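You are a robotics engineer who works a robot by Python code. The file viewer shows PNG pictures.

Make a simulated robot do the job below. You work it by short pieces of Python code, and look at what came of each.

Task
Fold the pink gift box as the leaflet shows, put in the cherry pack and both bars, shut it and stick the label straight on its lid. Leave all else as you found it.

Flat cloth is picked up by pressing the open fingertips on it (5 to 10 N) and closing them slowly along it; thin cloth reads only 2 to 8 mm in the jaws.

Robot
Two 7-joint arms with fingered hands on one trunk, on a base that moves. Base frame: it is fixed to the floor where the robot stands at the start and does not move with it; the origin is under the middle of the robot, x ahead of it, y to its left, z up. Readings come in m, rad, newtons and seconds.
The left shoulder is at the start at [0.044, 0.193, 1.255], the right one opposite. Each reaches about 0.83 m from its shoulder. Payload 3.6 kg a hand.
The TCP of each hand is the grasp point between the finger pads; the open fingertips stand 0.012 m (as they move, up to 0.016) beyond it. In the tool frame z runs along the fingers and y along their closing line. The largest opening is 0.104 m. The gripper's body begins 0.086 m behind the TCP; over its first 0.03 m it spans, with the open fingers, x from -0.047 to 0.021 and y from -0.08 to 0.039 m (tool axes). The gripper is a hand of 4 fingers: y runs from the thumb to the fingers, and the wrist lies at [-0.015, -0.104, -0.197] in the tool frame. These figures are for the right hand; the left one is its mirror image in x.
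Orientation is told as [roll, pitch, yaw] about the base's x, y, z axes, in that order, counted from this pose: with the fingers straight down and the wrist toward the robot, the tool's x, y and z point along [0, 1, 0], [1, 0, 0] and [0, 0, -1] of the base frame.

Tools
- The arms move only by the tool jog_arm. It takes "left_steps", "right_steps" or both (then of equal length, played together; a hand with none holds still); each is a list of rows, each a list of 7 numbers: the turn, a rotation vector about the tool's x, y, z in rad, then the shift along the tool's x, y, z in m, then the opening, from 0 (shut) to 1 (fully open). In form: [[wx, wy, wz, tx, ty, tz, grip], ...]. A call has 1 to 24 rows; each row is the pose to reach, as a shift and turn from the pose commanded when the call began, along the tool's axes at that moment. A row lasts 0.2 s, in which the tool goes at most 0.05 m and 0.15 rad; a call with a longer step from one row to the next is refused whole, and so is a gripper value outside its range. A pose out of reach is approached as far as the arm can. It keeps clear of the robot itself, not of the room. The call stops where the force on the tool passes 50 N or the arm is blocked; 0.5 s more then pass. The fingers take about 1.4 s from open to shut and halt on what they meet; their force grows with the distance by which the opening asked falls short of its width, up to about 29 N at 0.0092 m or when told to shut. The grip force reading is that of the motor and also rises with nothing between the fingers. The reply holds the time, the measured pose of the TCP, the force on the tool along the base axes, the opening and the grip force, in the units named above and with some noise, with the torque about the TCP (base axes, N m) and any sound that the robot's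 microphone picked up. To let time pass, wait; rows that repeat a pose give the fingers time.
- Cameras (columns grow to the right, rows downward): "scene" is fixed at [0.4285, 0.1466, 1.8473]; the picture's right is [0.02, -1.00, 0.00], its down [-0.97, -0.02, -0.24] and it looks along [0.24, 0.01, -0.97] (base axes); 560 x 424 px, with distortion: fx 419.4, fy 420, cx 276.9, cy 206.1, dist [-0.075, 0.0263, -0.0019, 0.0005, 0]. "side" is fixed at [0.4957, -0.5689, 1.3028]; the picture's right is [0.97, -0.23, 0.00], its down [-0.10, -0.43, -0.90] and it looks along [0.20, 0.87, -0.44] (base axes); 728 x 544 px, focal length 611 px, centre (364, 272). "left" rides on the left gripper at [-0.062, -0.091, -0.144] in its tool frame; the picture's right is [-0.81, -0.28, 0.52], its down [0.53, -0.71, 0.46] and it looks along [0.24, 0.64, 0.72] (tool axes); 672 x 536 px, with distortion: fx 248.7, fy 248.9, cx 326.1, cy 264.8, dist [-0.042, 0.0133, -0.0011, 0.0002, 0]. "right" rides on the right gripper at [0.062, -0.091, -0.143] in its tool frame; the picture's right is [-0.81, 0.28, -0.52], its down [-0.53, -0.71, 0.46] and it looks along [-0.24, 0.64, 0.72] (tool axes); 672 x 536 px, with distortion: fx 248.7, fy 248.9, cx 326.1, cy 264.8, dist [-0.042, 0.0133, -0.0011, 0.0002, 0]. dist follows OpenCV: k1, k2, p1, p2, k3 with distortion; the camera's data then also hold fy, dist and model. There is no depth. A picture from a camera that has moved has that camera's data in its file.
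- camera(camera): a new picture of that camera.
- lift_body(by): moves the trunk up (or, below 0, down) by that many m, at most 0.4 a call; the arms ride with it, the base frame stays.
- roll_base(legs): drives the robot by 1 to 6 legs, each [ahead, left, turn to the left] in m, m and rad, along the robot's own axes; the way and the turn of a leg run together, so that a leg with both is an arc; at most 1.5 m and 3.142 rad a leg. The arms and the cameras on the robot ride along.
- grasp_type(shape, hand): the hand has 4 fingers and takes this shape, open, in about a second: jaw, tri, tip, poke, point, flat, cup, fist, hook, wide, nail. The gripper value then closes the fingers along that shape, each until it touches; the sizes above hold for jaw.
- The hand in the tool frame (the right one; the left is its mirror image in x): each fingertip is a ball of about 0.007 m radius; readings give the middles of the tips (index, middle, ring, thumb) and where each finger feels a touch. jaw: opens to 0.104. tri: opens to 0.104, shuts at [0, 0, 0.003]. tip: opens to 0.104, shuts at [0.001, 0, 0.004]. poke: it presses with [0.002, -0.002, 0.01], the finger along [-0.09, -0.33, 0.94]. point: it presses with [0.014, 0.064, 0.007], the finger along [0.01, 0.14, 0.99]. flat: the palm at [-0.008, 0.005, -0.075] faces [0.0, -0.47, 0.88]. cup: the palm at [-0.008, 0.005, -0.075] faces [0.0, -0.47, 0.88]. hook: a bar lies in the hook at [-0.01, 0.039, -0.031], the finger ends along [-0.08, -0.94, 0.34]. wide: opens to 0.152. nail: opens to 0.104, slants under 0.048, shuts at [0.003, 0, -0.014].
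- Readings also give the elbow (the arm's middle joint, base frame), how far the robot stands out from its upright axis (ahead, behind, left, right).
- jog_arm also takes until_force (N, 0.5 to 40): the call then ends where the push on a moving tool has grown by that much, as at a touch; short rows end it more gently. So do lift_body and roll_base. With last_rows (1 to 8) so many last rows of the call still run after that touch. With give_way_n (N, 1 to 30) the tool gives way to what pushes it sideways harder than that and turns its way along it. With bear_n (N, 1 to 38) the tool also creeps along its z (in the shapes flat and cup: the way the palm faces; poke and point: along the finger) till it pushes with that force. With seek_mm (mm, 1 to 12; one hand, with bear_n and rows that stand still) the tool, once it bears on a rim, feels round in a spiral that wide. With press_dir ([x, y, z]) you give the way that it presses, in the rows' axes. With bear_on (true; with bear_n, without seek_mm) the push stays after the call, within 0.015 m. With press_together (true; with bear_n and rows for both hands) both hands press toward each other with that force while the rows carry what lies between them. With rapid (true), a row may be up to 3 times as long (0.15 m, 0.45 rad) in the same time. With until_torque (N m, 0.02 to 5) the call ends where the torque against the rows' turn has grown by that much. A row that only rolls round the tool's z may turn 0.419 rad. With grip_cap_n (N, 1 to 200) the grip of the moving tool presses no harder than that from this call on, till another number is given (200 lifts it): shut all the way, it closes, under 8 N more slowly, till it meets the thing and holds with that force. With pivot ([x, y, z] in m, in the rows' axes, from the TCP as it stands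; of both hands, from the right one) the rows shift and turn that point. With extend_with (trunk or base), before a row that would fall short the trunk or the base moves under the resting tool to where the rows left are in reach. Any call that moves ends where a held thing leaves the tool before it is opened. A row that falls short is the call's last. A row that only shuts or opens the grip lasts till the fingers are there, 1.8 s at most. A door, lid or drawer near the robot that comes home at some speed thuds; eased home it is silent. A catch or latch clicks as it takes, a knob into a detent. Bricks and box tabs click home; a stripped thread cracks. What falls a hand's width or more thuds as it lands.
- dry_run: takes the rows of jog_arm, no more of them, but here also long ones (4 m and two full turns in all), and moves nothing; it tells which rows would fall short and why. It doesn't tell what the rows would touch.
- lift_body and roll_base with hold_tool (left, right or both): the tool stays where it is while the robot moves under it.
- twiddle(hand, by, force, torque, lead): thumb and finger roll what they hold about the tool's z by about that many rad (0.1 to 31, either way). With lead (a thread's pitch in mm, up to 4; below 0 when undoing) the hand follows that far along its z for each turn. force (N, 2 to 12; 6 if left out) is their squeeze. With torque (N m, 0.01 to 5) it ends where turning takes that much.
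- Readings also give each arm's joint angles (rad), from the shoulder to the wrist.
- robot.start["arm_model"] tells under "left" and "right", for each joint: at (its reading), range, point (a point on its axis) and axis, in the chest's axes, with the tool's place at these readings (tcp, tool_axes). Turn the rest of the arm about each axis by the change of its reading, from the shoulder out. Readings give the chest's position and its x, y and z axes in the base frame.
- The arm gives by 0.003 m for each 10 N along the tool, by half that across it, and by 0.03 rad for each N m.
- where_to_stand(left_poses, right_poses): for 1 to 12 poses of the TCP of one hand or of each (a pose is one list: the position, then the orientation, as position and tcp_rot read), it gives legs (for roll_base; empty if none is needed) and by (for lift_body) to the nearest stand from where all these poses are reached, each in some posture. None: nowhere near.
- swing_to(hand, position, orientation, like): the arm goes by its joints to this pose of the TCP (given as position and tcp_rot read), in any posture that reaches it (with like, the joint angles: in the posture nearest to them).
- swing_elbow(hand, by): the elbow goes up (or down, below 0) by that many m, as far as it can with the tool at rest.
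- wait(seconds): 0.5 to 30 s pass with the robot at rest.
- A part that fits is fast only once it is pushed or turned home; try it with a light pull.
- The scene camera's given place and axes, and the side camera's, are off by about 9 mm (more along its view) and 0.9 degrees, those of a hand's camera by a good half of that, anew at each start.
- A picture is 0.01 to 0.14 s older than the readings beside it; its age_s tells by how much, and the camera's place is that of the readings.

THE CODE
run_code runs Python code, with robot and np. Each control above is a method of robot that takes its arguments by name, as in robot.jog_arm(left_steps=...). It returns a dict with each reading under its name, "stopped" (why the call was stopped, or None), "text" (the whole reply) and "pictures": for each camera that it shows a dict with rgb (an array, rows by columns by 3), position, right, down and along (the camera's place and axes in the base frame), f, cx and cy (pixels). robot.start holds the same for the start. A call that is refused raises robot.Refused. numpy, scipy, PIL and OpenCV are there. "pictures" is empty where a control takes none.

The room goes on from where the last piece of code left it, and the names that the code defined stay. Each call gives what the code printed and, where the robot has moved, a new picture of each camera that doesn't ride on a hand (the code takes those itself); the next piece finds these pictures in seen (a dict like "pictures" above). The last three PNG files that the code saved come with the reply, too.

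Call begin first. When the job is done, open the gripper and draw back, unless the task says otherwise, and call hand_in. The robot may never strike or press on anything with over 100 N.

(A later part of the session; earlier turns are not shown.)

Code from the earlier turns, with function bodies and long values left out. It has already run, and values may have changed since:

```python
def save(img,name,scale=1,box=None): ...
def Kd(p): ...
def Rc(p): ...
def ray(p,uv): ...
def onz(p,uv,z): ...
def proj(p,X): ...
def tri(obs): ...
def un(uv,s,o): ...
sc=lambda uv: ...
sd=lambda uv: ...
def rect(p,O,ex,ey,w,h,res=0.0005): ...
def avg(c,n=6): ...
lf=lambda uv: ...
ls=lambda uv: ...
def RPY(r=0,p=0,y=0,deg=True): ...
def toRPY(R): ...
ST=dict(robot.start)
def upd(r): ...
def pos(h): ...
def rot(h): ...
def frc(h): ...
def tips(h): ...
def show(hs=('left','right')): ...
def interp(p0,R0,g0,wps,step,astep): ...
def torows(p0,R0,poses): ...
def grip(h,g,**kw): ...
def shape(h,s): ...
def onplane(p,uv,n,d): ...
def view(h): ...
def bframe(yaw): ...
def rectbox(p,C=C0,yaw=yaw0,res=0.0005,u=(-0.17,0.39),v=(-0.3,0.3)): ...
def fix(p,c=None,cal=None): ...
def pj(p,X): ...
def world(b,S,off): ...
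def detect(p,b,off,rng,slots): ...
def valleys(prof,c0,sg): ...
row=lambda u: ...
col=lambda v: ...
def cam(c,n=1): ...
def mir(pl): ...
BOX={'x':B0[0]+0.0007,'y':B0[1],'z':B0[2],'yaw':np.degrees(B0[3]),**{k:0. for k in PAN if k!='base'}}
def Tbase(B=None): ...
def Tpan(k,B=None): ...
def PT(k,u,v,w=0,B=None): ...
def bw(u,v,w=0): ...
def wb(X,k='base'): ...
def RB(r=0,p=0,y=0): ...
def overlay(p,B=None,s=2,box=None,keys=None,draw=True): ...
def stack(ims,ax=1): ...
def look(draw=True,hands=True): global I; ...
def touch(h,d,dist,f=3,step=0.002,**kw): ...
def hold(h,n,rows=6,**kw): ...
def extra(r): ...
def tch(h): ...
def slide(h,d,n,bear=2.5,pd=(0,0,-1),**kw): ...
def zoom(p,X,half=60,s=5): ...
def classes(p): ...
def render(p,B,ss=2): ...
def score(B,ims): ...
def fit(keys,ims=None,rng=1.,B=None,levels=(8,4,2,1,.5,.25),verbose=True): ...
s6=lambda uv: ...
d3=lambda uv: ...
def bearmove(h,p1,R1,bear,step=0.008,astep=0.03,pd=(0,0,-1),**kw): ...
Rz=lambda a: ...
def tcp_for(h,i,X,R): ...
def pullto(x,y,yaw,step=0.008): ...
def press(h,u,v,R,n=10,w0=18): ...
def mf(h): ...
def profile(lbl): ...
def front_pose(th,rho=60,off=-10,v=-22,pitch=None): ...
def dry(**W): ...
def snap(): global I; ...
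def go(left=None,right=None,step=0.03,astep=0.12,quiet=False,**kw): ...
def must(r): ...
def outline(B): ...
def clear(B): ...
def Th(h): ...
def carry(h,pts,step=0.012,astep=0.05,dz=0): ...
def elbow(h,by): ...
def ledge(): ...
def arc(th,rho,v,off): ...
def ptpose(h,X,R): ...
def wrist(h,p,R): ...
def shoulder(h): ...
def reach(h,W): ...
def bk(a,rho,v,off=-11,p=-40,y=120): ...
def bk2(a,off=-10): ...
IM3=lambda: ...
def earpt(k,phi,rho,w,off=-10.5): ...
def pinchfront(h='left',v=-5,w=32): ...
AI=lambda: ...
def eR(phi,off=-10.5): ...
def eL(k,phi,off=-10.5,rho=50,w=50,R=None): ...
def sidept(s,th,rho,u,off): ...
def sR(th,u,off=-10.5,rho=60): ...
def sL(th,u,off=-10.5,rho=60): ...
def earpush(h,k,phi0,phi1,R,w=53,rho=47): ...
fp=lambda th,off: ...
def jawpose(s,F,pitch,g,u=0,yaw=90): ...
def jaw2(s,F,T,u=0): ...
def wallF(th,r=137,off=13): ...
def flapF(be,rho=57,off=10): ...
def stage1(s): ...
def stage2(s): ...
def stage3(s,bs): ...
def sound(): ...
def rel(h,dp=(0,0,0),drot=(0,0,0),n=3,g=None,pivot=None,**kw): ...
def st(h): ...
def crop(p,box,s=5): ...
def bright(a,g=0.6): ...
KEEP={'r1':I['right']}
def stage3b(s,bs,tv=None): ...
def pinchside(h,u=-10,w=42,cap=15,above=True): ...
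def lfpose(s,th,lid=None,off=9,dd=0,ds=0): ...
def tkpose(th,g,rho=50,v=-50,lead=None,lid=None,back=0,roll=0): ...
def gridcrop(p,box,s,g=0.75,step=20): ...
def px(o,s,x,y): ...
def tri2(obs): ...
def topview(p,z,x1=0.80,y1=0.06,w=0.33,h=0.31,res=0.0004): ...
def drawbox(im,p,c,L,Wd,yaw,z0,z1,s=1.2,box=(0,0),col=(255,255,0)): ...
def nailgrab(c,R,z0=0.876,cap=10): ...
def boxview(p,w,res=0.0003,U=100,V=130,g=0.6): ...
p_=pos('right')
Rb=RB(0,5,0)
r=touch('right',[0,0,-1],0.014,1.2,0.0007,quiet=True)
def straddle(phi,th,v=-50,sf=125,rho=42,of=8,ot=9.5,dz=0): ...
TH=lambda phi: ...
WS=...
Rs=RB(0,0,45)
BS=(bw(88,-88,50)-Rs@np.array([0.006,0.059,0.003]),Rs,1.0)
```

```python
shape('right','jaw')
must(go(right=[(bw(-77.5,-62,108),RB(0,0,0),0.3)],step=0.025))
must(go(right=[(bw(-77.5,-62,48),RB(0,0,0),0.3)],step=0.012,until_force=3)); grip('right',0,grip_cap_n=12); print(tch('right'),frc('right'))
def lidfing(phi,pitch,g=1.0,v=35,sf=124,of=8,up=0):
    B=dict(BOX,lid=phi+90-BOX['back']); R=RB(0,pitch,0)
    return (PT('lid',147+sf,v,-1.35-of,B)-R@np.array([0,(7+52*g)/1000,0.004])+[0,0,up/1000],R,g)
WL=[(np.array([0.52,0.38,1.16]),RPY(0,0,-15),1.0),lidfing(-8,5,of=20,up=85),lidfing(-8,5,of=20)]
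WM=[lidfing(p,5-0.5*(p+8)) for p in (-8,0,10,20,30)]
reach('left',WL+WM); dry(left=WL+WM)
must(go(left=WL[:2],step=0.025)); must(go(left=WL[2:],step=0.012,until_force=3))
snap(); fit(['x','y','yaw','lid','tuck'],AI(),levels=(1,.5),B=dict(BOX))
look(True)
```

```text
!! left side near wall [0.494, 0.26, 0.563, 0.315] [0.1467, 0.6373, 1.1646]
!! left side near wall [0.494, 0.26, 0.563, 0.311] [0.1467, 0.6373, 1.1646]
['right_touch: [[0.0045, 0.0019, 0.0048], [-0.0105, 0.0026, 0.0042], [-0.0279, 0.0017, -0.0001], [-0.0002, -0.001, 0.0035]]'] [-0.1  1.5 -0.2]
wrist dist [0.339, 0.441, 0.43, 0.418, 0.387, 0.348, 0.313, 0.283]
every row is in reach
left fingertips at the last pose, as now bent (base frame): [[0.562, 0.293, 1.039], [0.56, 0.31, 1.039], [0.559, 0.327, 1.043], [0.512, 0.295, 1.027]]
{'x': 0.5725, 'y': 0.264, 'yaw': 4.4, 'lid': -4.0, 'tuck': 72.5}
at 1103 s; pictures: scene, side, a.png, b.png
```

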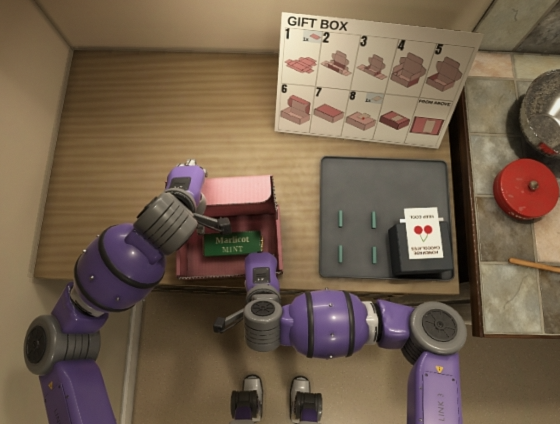

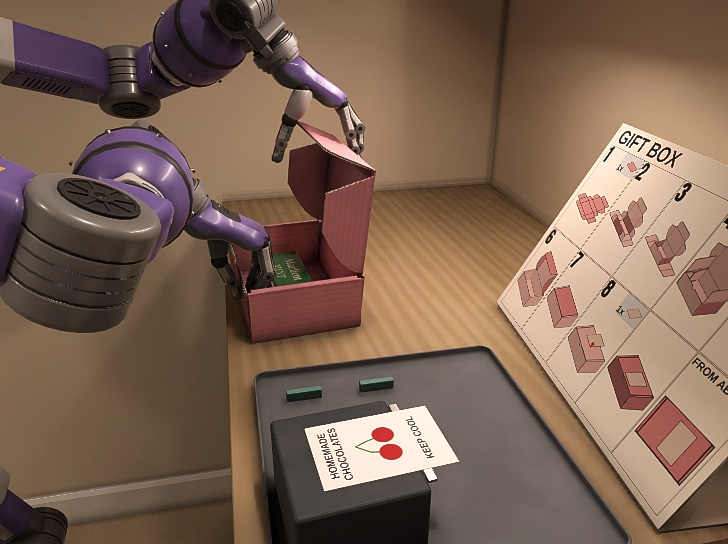

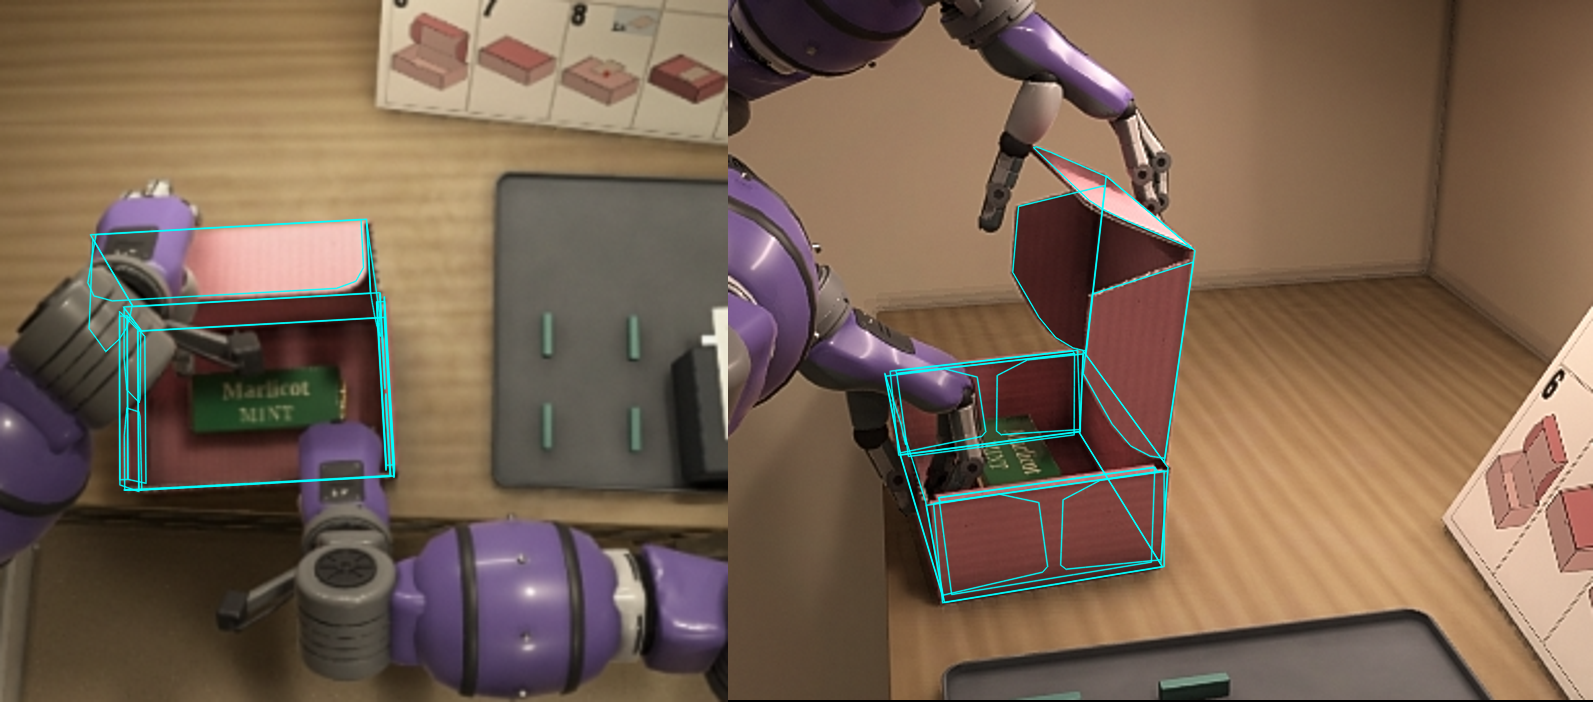

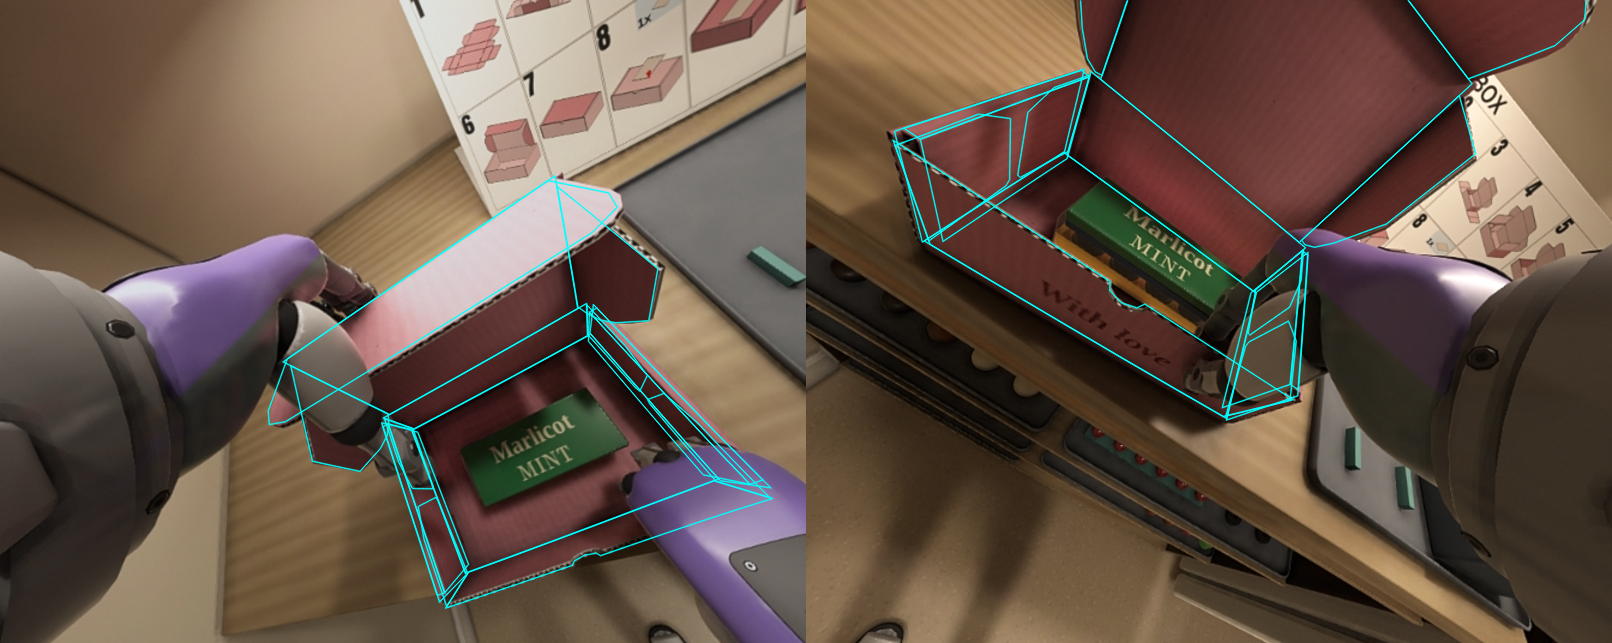

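```python
r=go(left=[lidfing(p,5-0.5*(p+8)) for p in (-8,0,8,14,20,26)],step=0.006,until_force=5); print(r['stopped'],mf('left'),tch('left'))
BOX['lid']=30; snap(); fit(['lid','tuck'],AI(),levels=(2,1,.5))
look(True)
```

```text
None [ 1.33 -0.06  0.91] ['left_touch: [[-0.0064, 0.046, -0.0161], -, -, -]']
{'lid': 30.0, 'tuck': 64.5}
at 1111 s; pictures: scene, side, a.png, b.png
```

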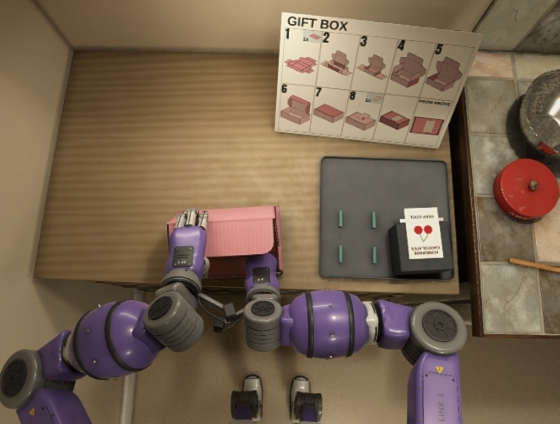

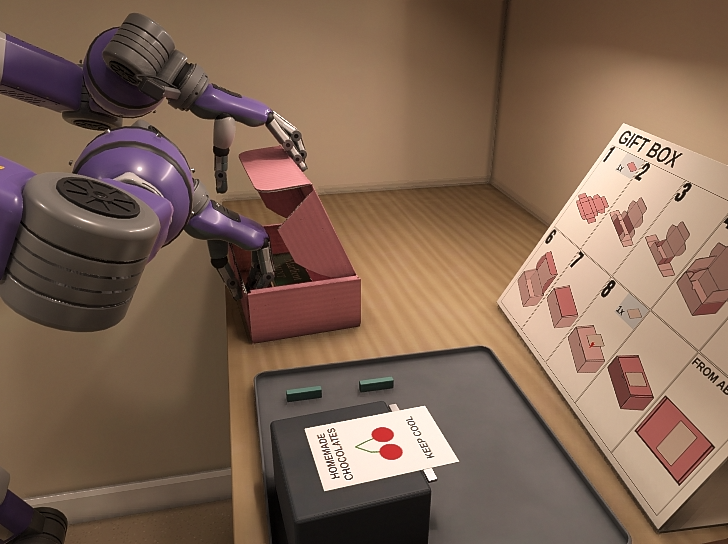

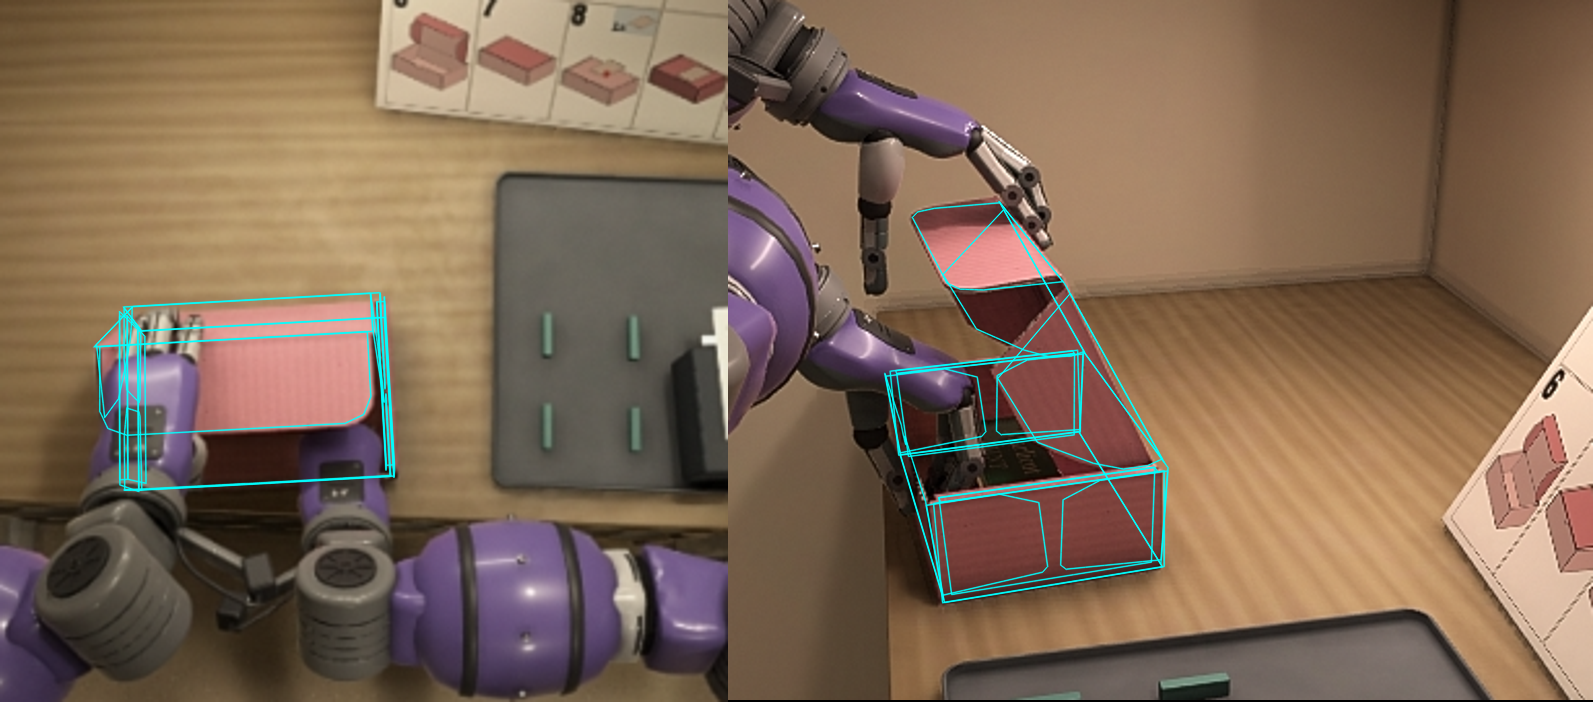

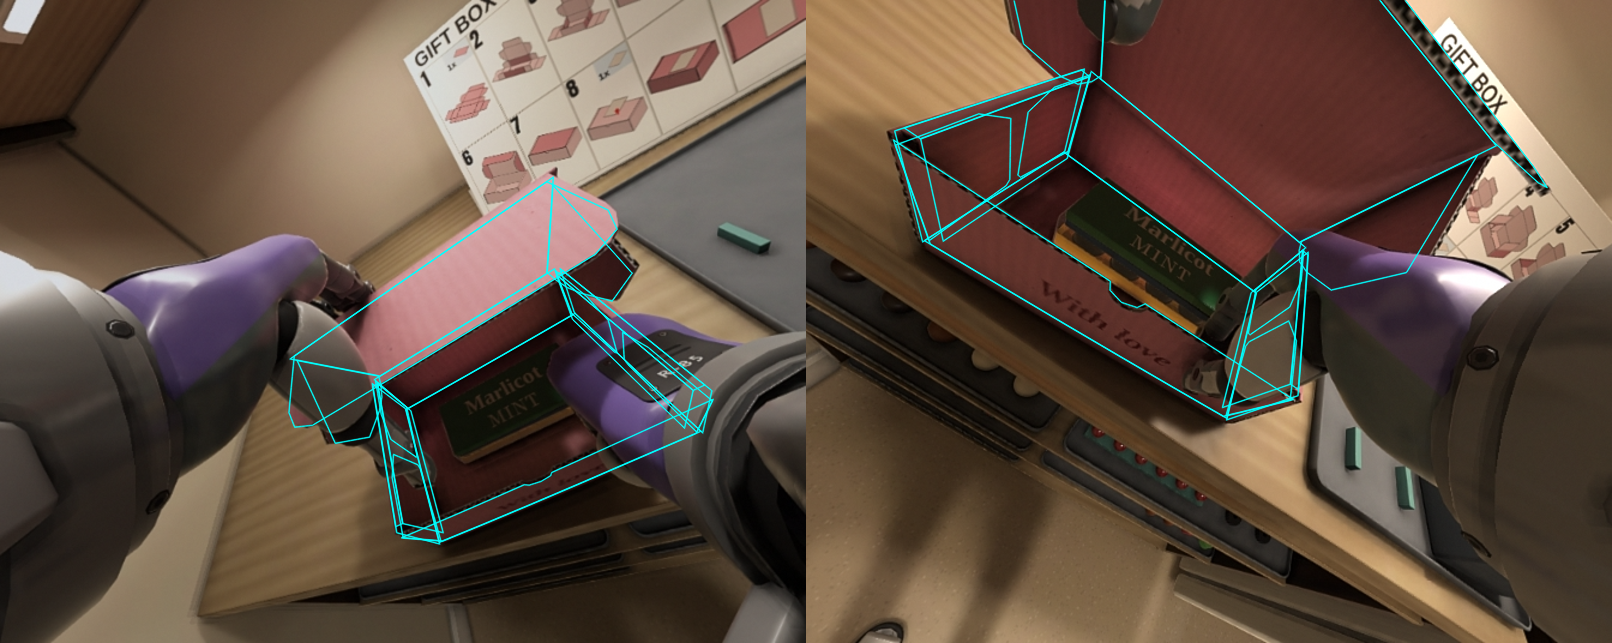

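```python
must(go(left=[lidfing(20,-9),lidfing(12,-5,of=10),lidfing(10,0,of=16),lidfing(10,5,of=16,up=90)],step=0.012))
must(go(left=[(pos('left')+[0.0,0.07,0.01],RB(0,10,-15))],step=0.02))
grip('right',0.3)
must(go(right=[(pos('right')+[0,0,0.025],None),(bw(-90,-62,102),None),(bw(-105,-120,105),RB(0,0,10)),(bw(-70,-220,105),RB(0,0,40),1.0)],step=0.012,until_force=4))
snap(); BOX.update(lid=18,tuck=70); fit(['x','y','yaw','back','lid','tuck'],AI(),levels=(2,1,.5))
look(True)
```

```text
{'x': 0.5715, 'y': 0.263, 'yaw': 3.8, 'back': 86.0, 'lid': 18.0, 'tuck': 67.5}
at 1130 s; pictures: scene, side, a.png, b.png
```

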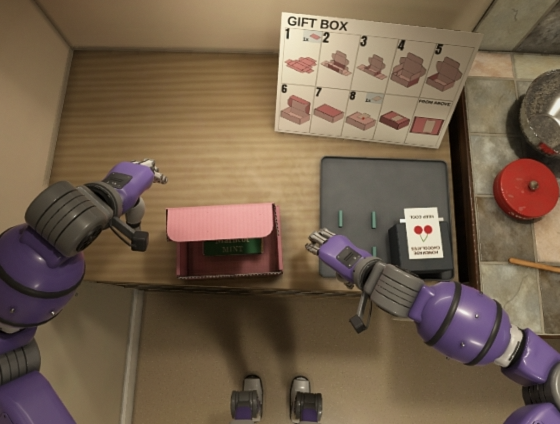

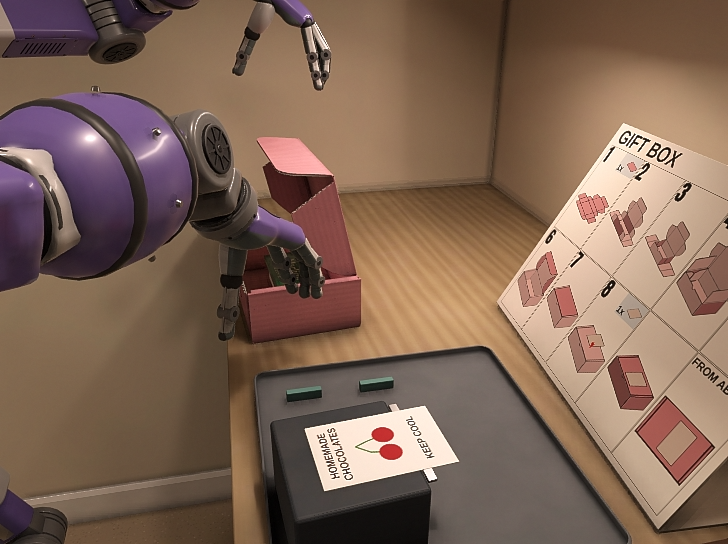

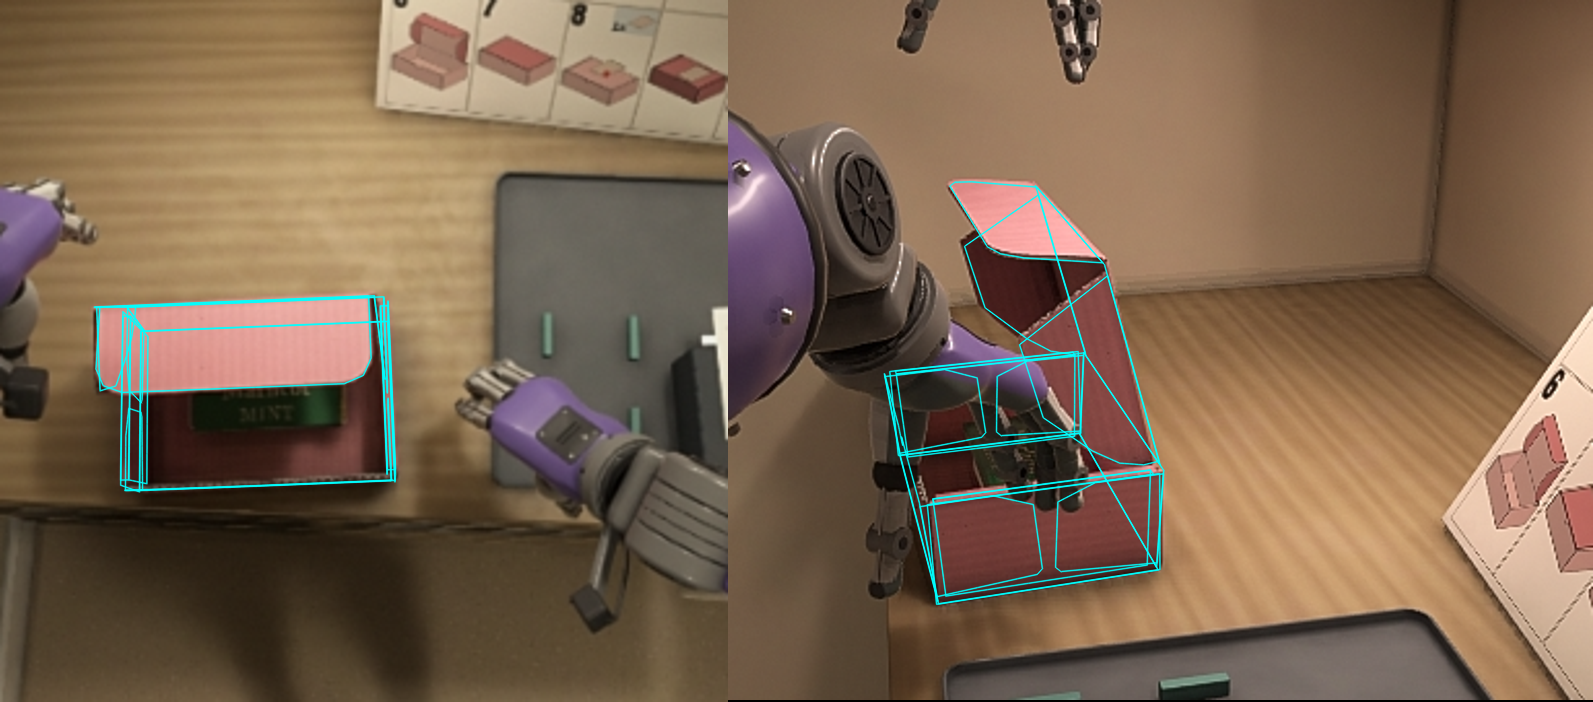

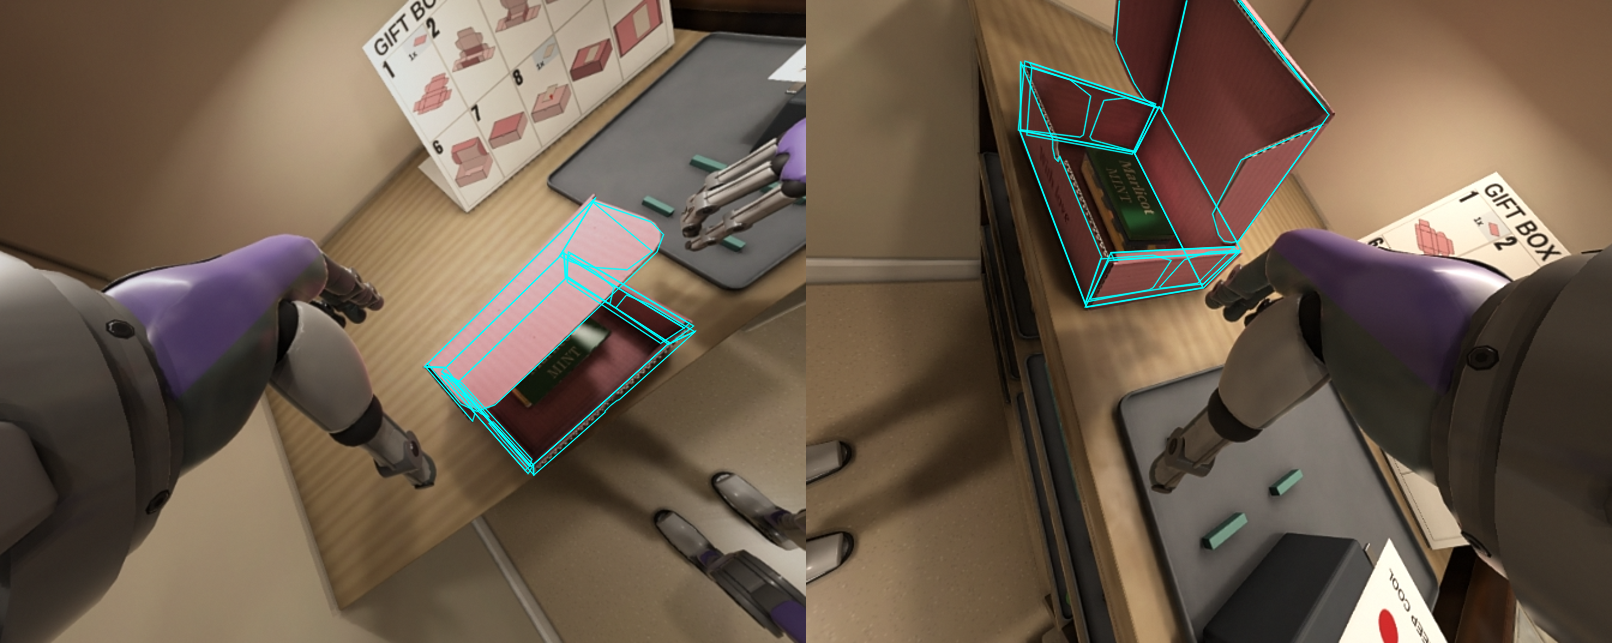

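```python
BOX.update(x=0.573,y=0.2643,yaw=4.4,front=87,back=87,lid=17)
VS=-45
TH=lambda phi: np.interp(phi,[14,22,40,54,70],[72,84,88,100,101])
WS=[straddle(14,67,v=VS,of=15,ot=15,dz=50),straddle(14,67,v=VS,of=15,ot=15)]+[straddle(p,TH(p),v=VS) for p in (14,18,22,26,30,35,40,45)]
reach('left',WS); dry(left=WS)
must(go(left=[(WS[0][0]+[0,0.05,0.015],WS[0][1],WS[0][2]),WS[0]],step=0.025))
must(go(left=WS[1:2],step=0.012,until_force=3))
r=go(left=WS[2:7],step=0.005,astep=0.06,until_force=7); print(r['stopped'],mf('left'),tch('left'))
if not r['stopped']:
    r=go(left=WS[7:],step=0.005,astep=0.06,until_force=5); print(r['stopped'],mf('left'),tch('left'))
snap(); BOX.update(lid=48,tuck=91); fit(['x','lid','tuck'],AI(),levels=(2,1,.5),B=dict(BOX))
look(True)
```

```text
wrist dist [0.556, 0.525, 0.508, 0.467, 0.427, 0.402, 0.379, 0.352, 0.329, 0.306]
every row is in reach
left fingertips at the last pose, as now bent (base frame): [[0.601, 0.214, 1.038], [0.601, 0.231, 1.038], [0.599, 0.248, 1.042], [0.488, 0.211, 1.007]]
None [ 0.94 -0.08  1.4 ] ['left_touch: [[-0.0059, 0.0209, 0.0067], [0.0114, 0.0213, 0.0077], -, [-0.0004, -0.0217, 0.0087]]']
None [0.23 0.01 2.69] ['left_touch: [[-0.0058, 0.0209, 0.0065], [0.0112, 0.0214, 0.0072], [0.0278, 0.0193, 0.0036], [0.0005, -0.0243, 0.0076]]']
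{'x': 0.5695, 'lid': 47.5, 'tuck': 119.5}
at 1143 s; pictures: scene, side, a.png, b.png
```

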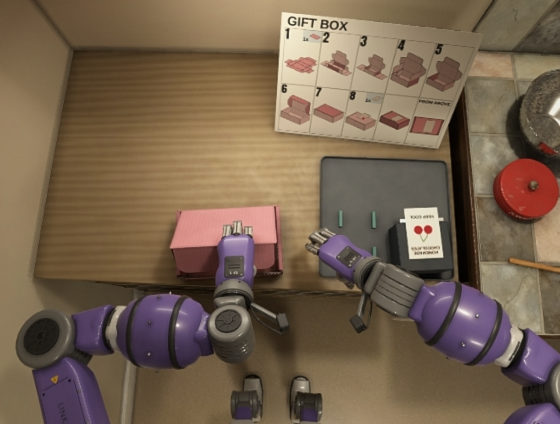

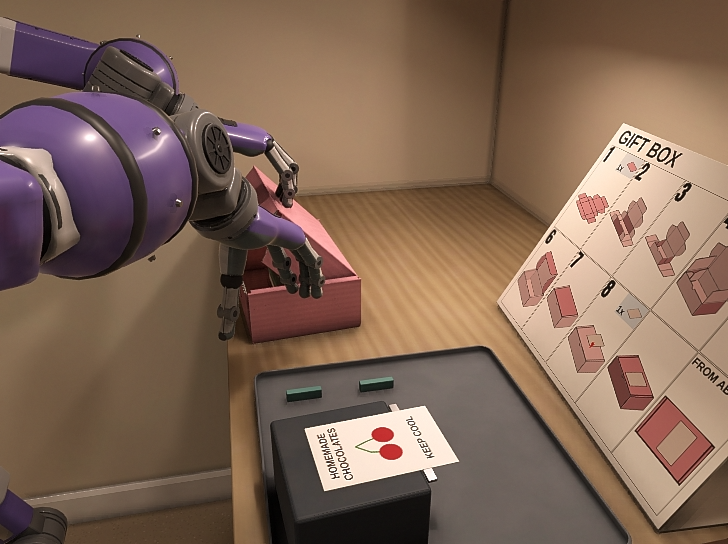

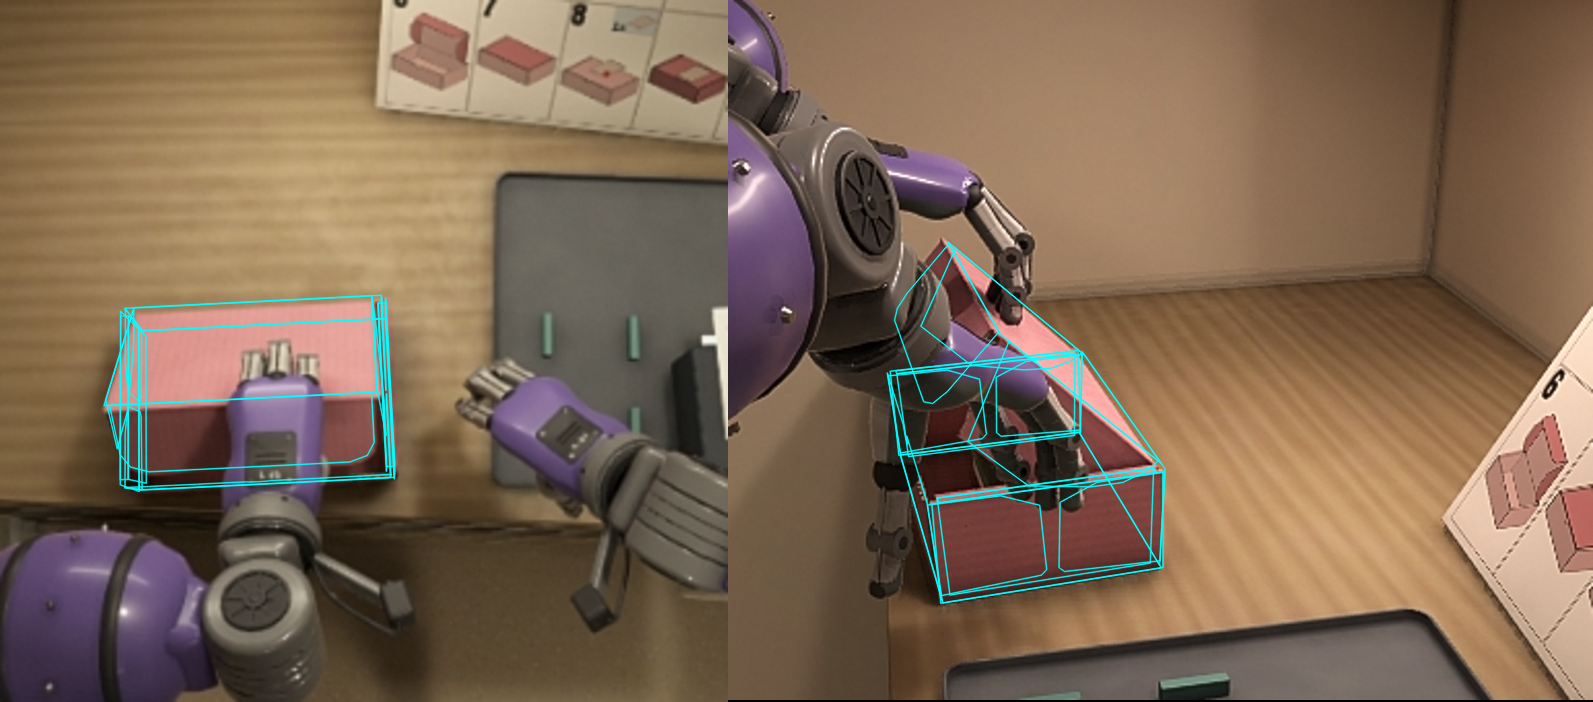

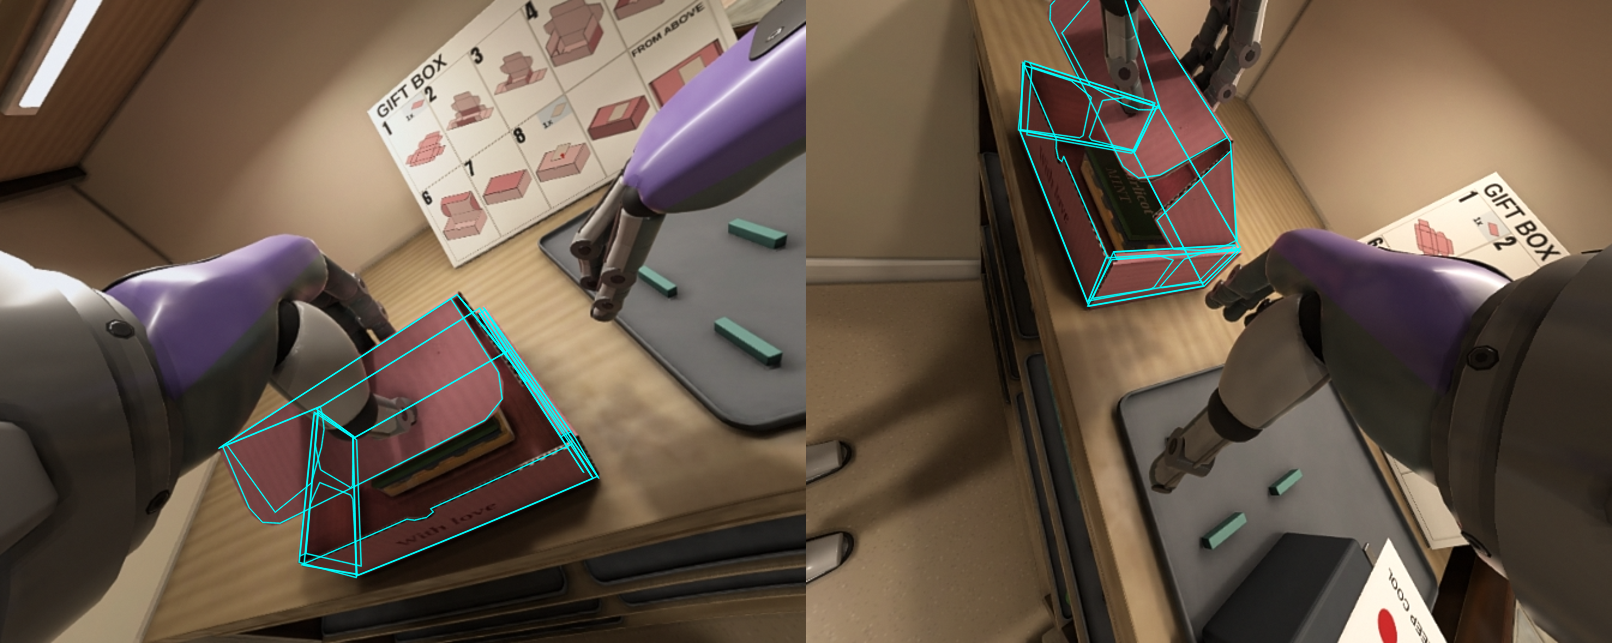

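```python
BOX.update(front=89,back=88,lid=47,tuck=91)
def bstop(u,v,w): return (bw(u,v,w)-Rs@np.array([0.006,0.059,0.003]),Rs,1.0)
Rs=RB(0,0,48)
must(go(right=[bstop(40,-190,85),bstop(102,-150,50),bstop(102,-86,45)],step=0.015,until_force=3))
r=go(right=[bstop(85,-86,45)],step=0.003,until_force=2); print(r['stopped'],wb(tips('right')).round(1),tch('right'),mf('right'))
look(True)
```

```text
> ["stopped in row 6 (right hand): the force on the tool changed by as much as was asked; the commanded pose now lies on the row's line, as far along as t"]
stopped in row 6 (right hand): the force on the tool changed by as much as was asked; the commanded pose now lies on the row's line, as far along as the tool got [[  87.8  -85.9   44.9]
 [ 100.2  -96.8   44.6]
 [ 113.7 -106.8   48.4]
 [  12.6 -177.8   46.9]] ['right_touch: [[0.0124, 0.0449, -0.0213], -, -, -]'] [ 0.06  0.4  -0.2 ]
at 1155 s; pictures: scene, side, a.png, b.png
```

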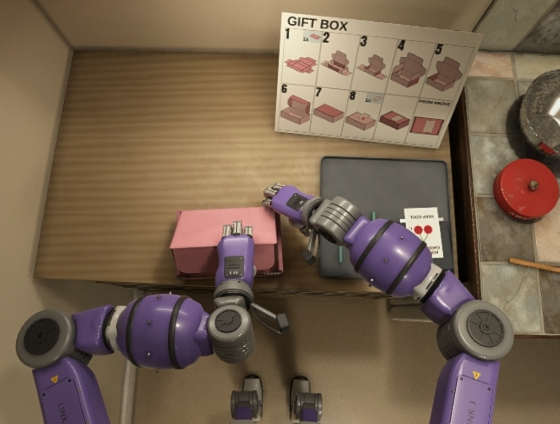

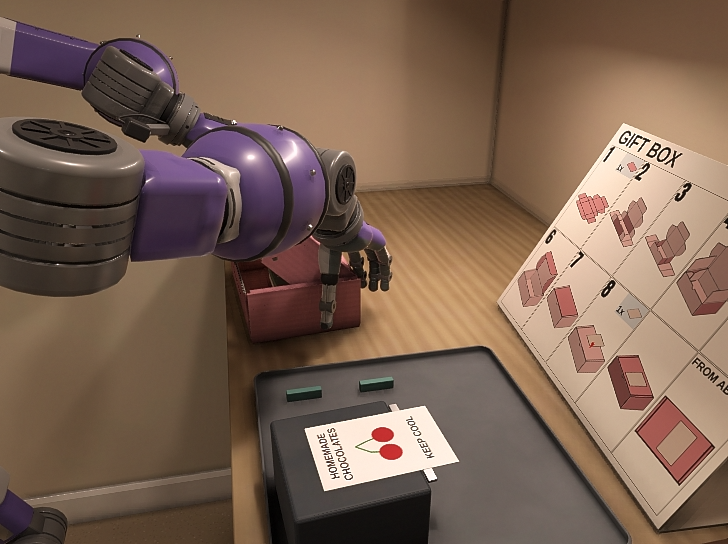

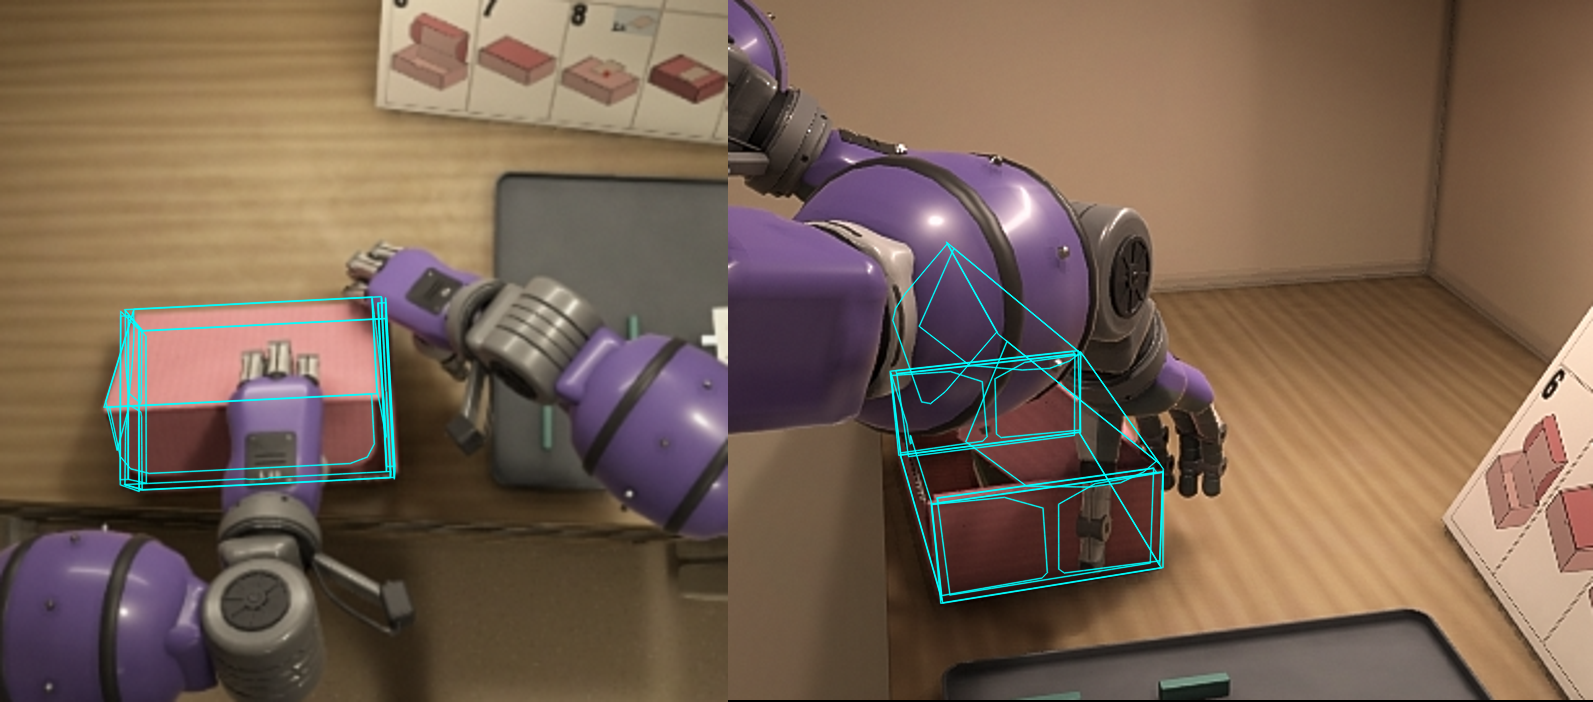

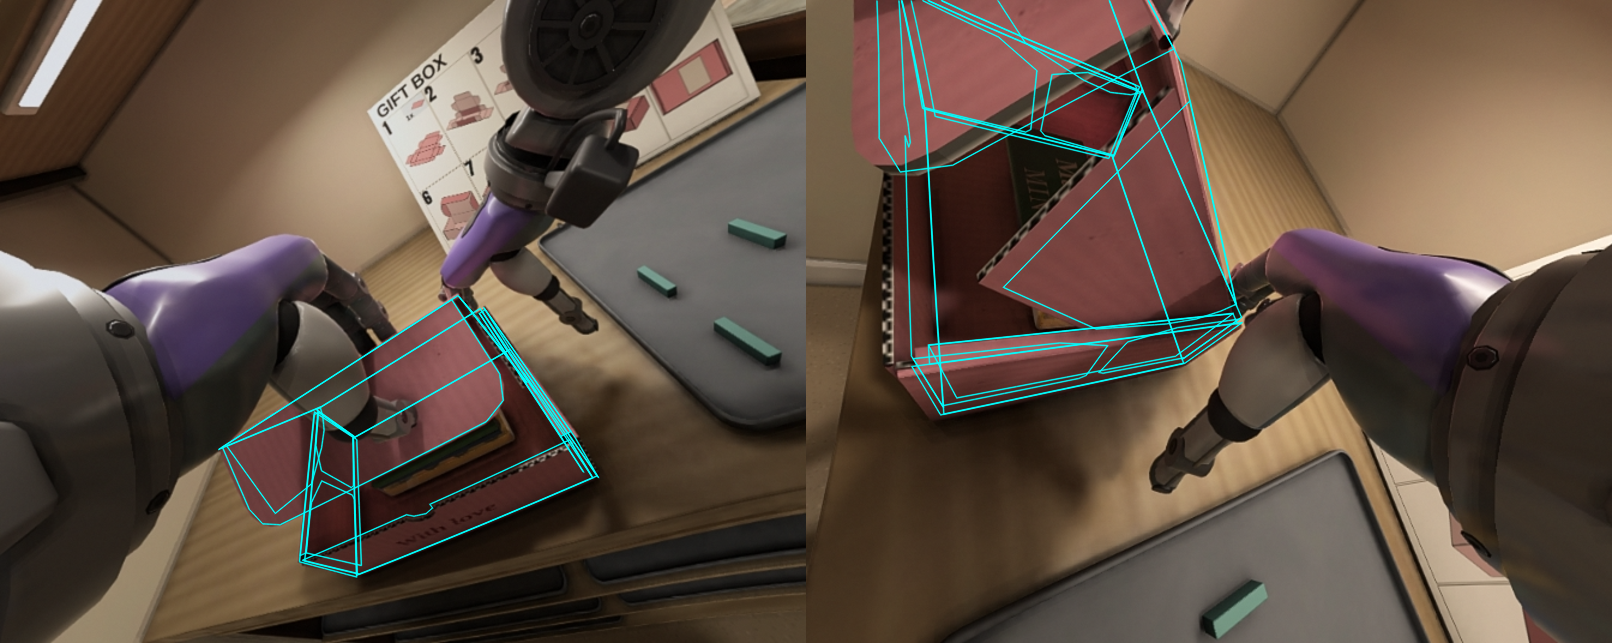

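```python
r=go(left=[straddle(p,t,v=VS) for p,t in ((48,95),(51,100),(55,105),(60,106))],step=0.004,astep=0.05,until_force=8); print(r['stopped'],mf('left'),mf('right'),tch('left'))
BOX.update(lid=62,tuck=106)
look(True)
```

```text
None [-1.78  0.31  1.83] [0.24 0.16 0.13] ['left_touch: [-, -, -, [-0.0005, -0.0245, 0.0079]]']
at 1159 s; pictures: scene, side, a.png, b.png
```

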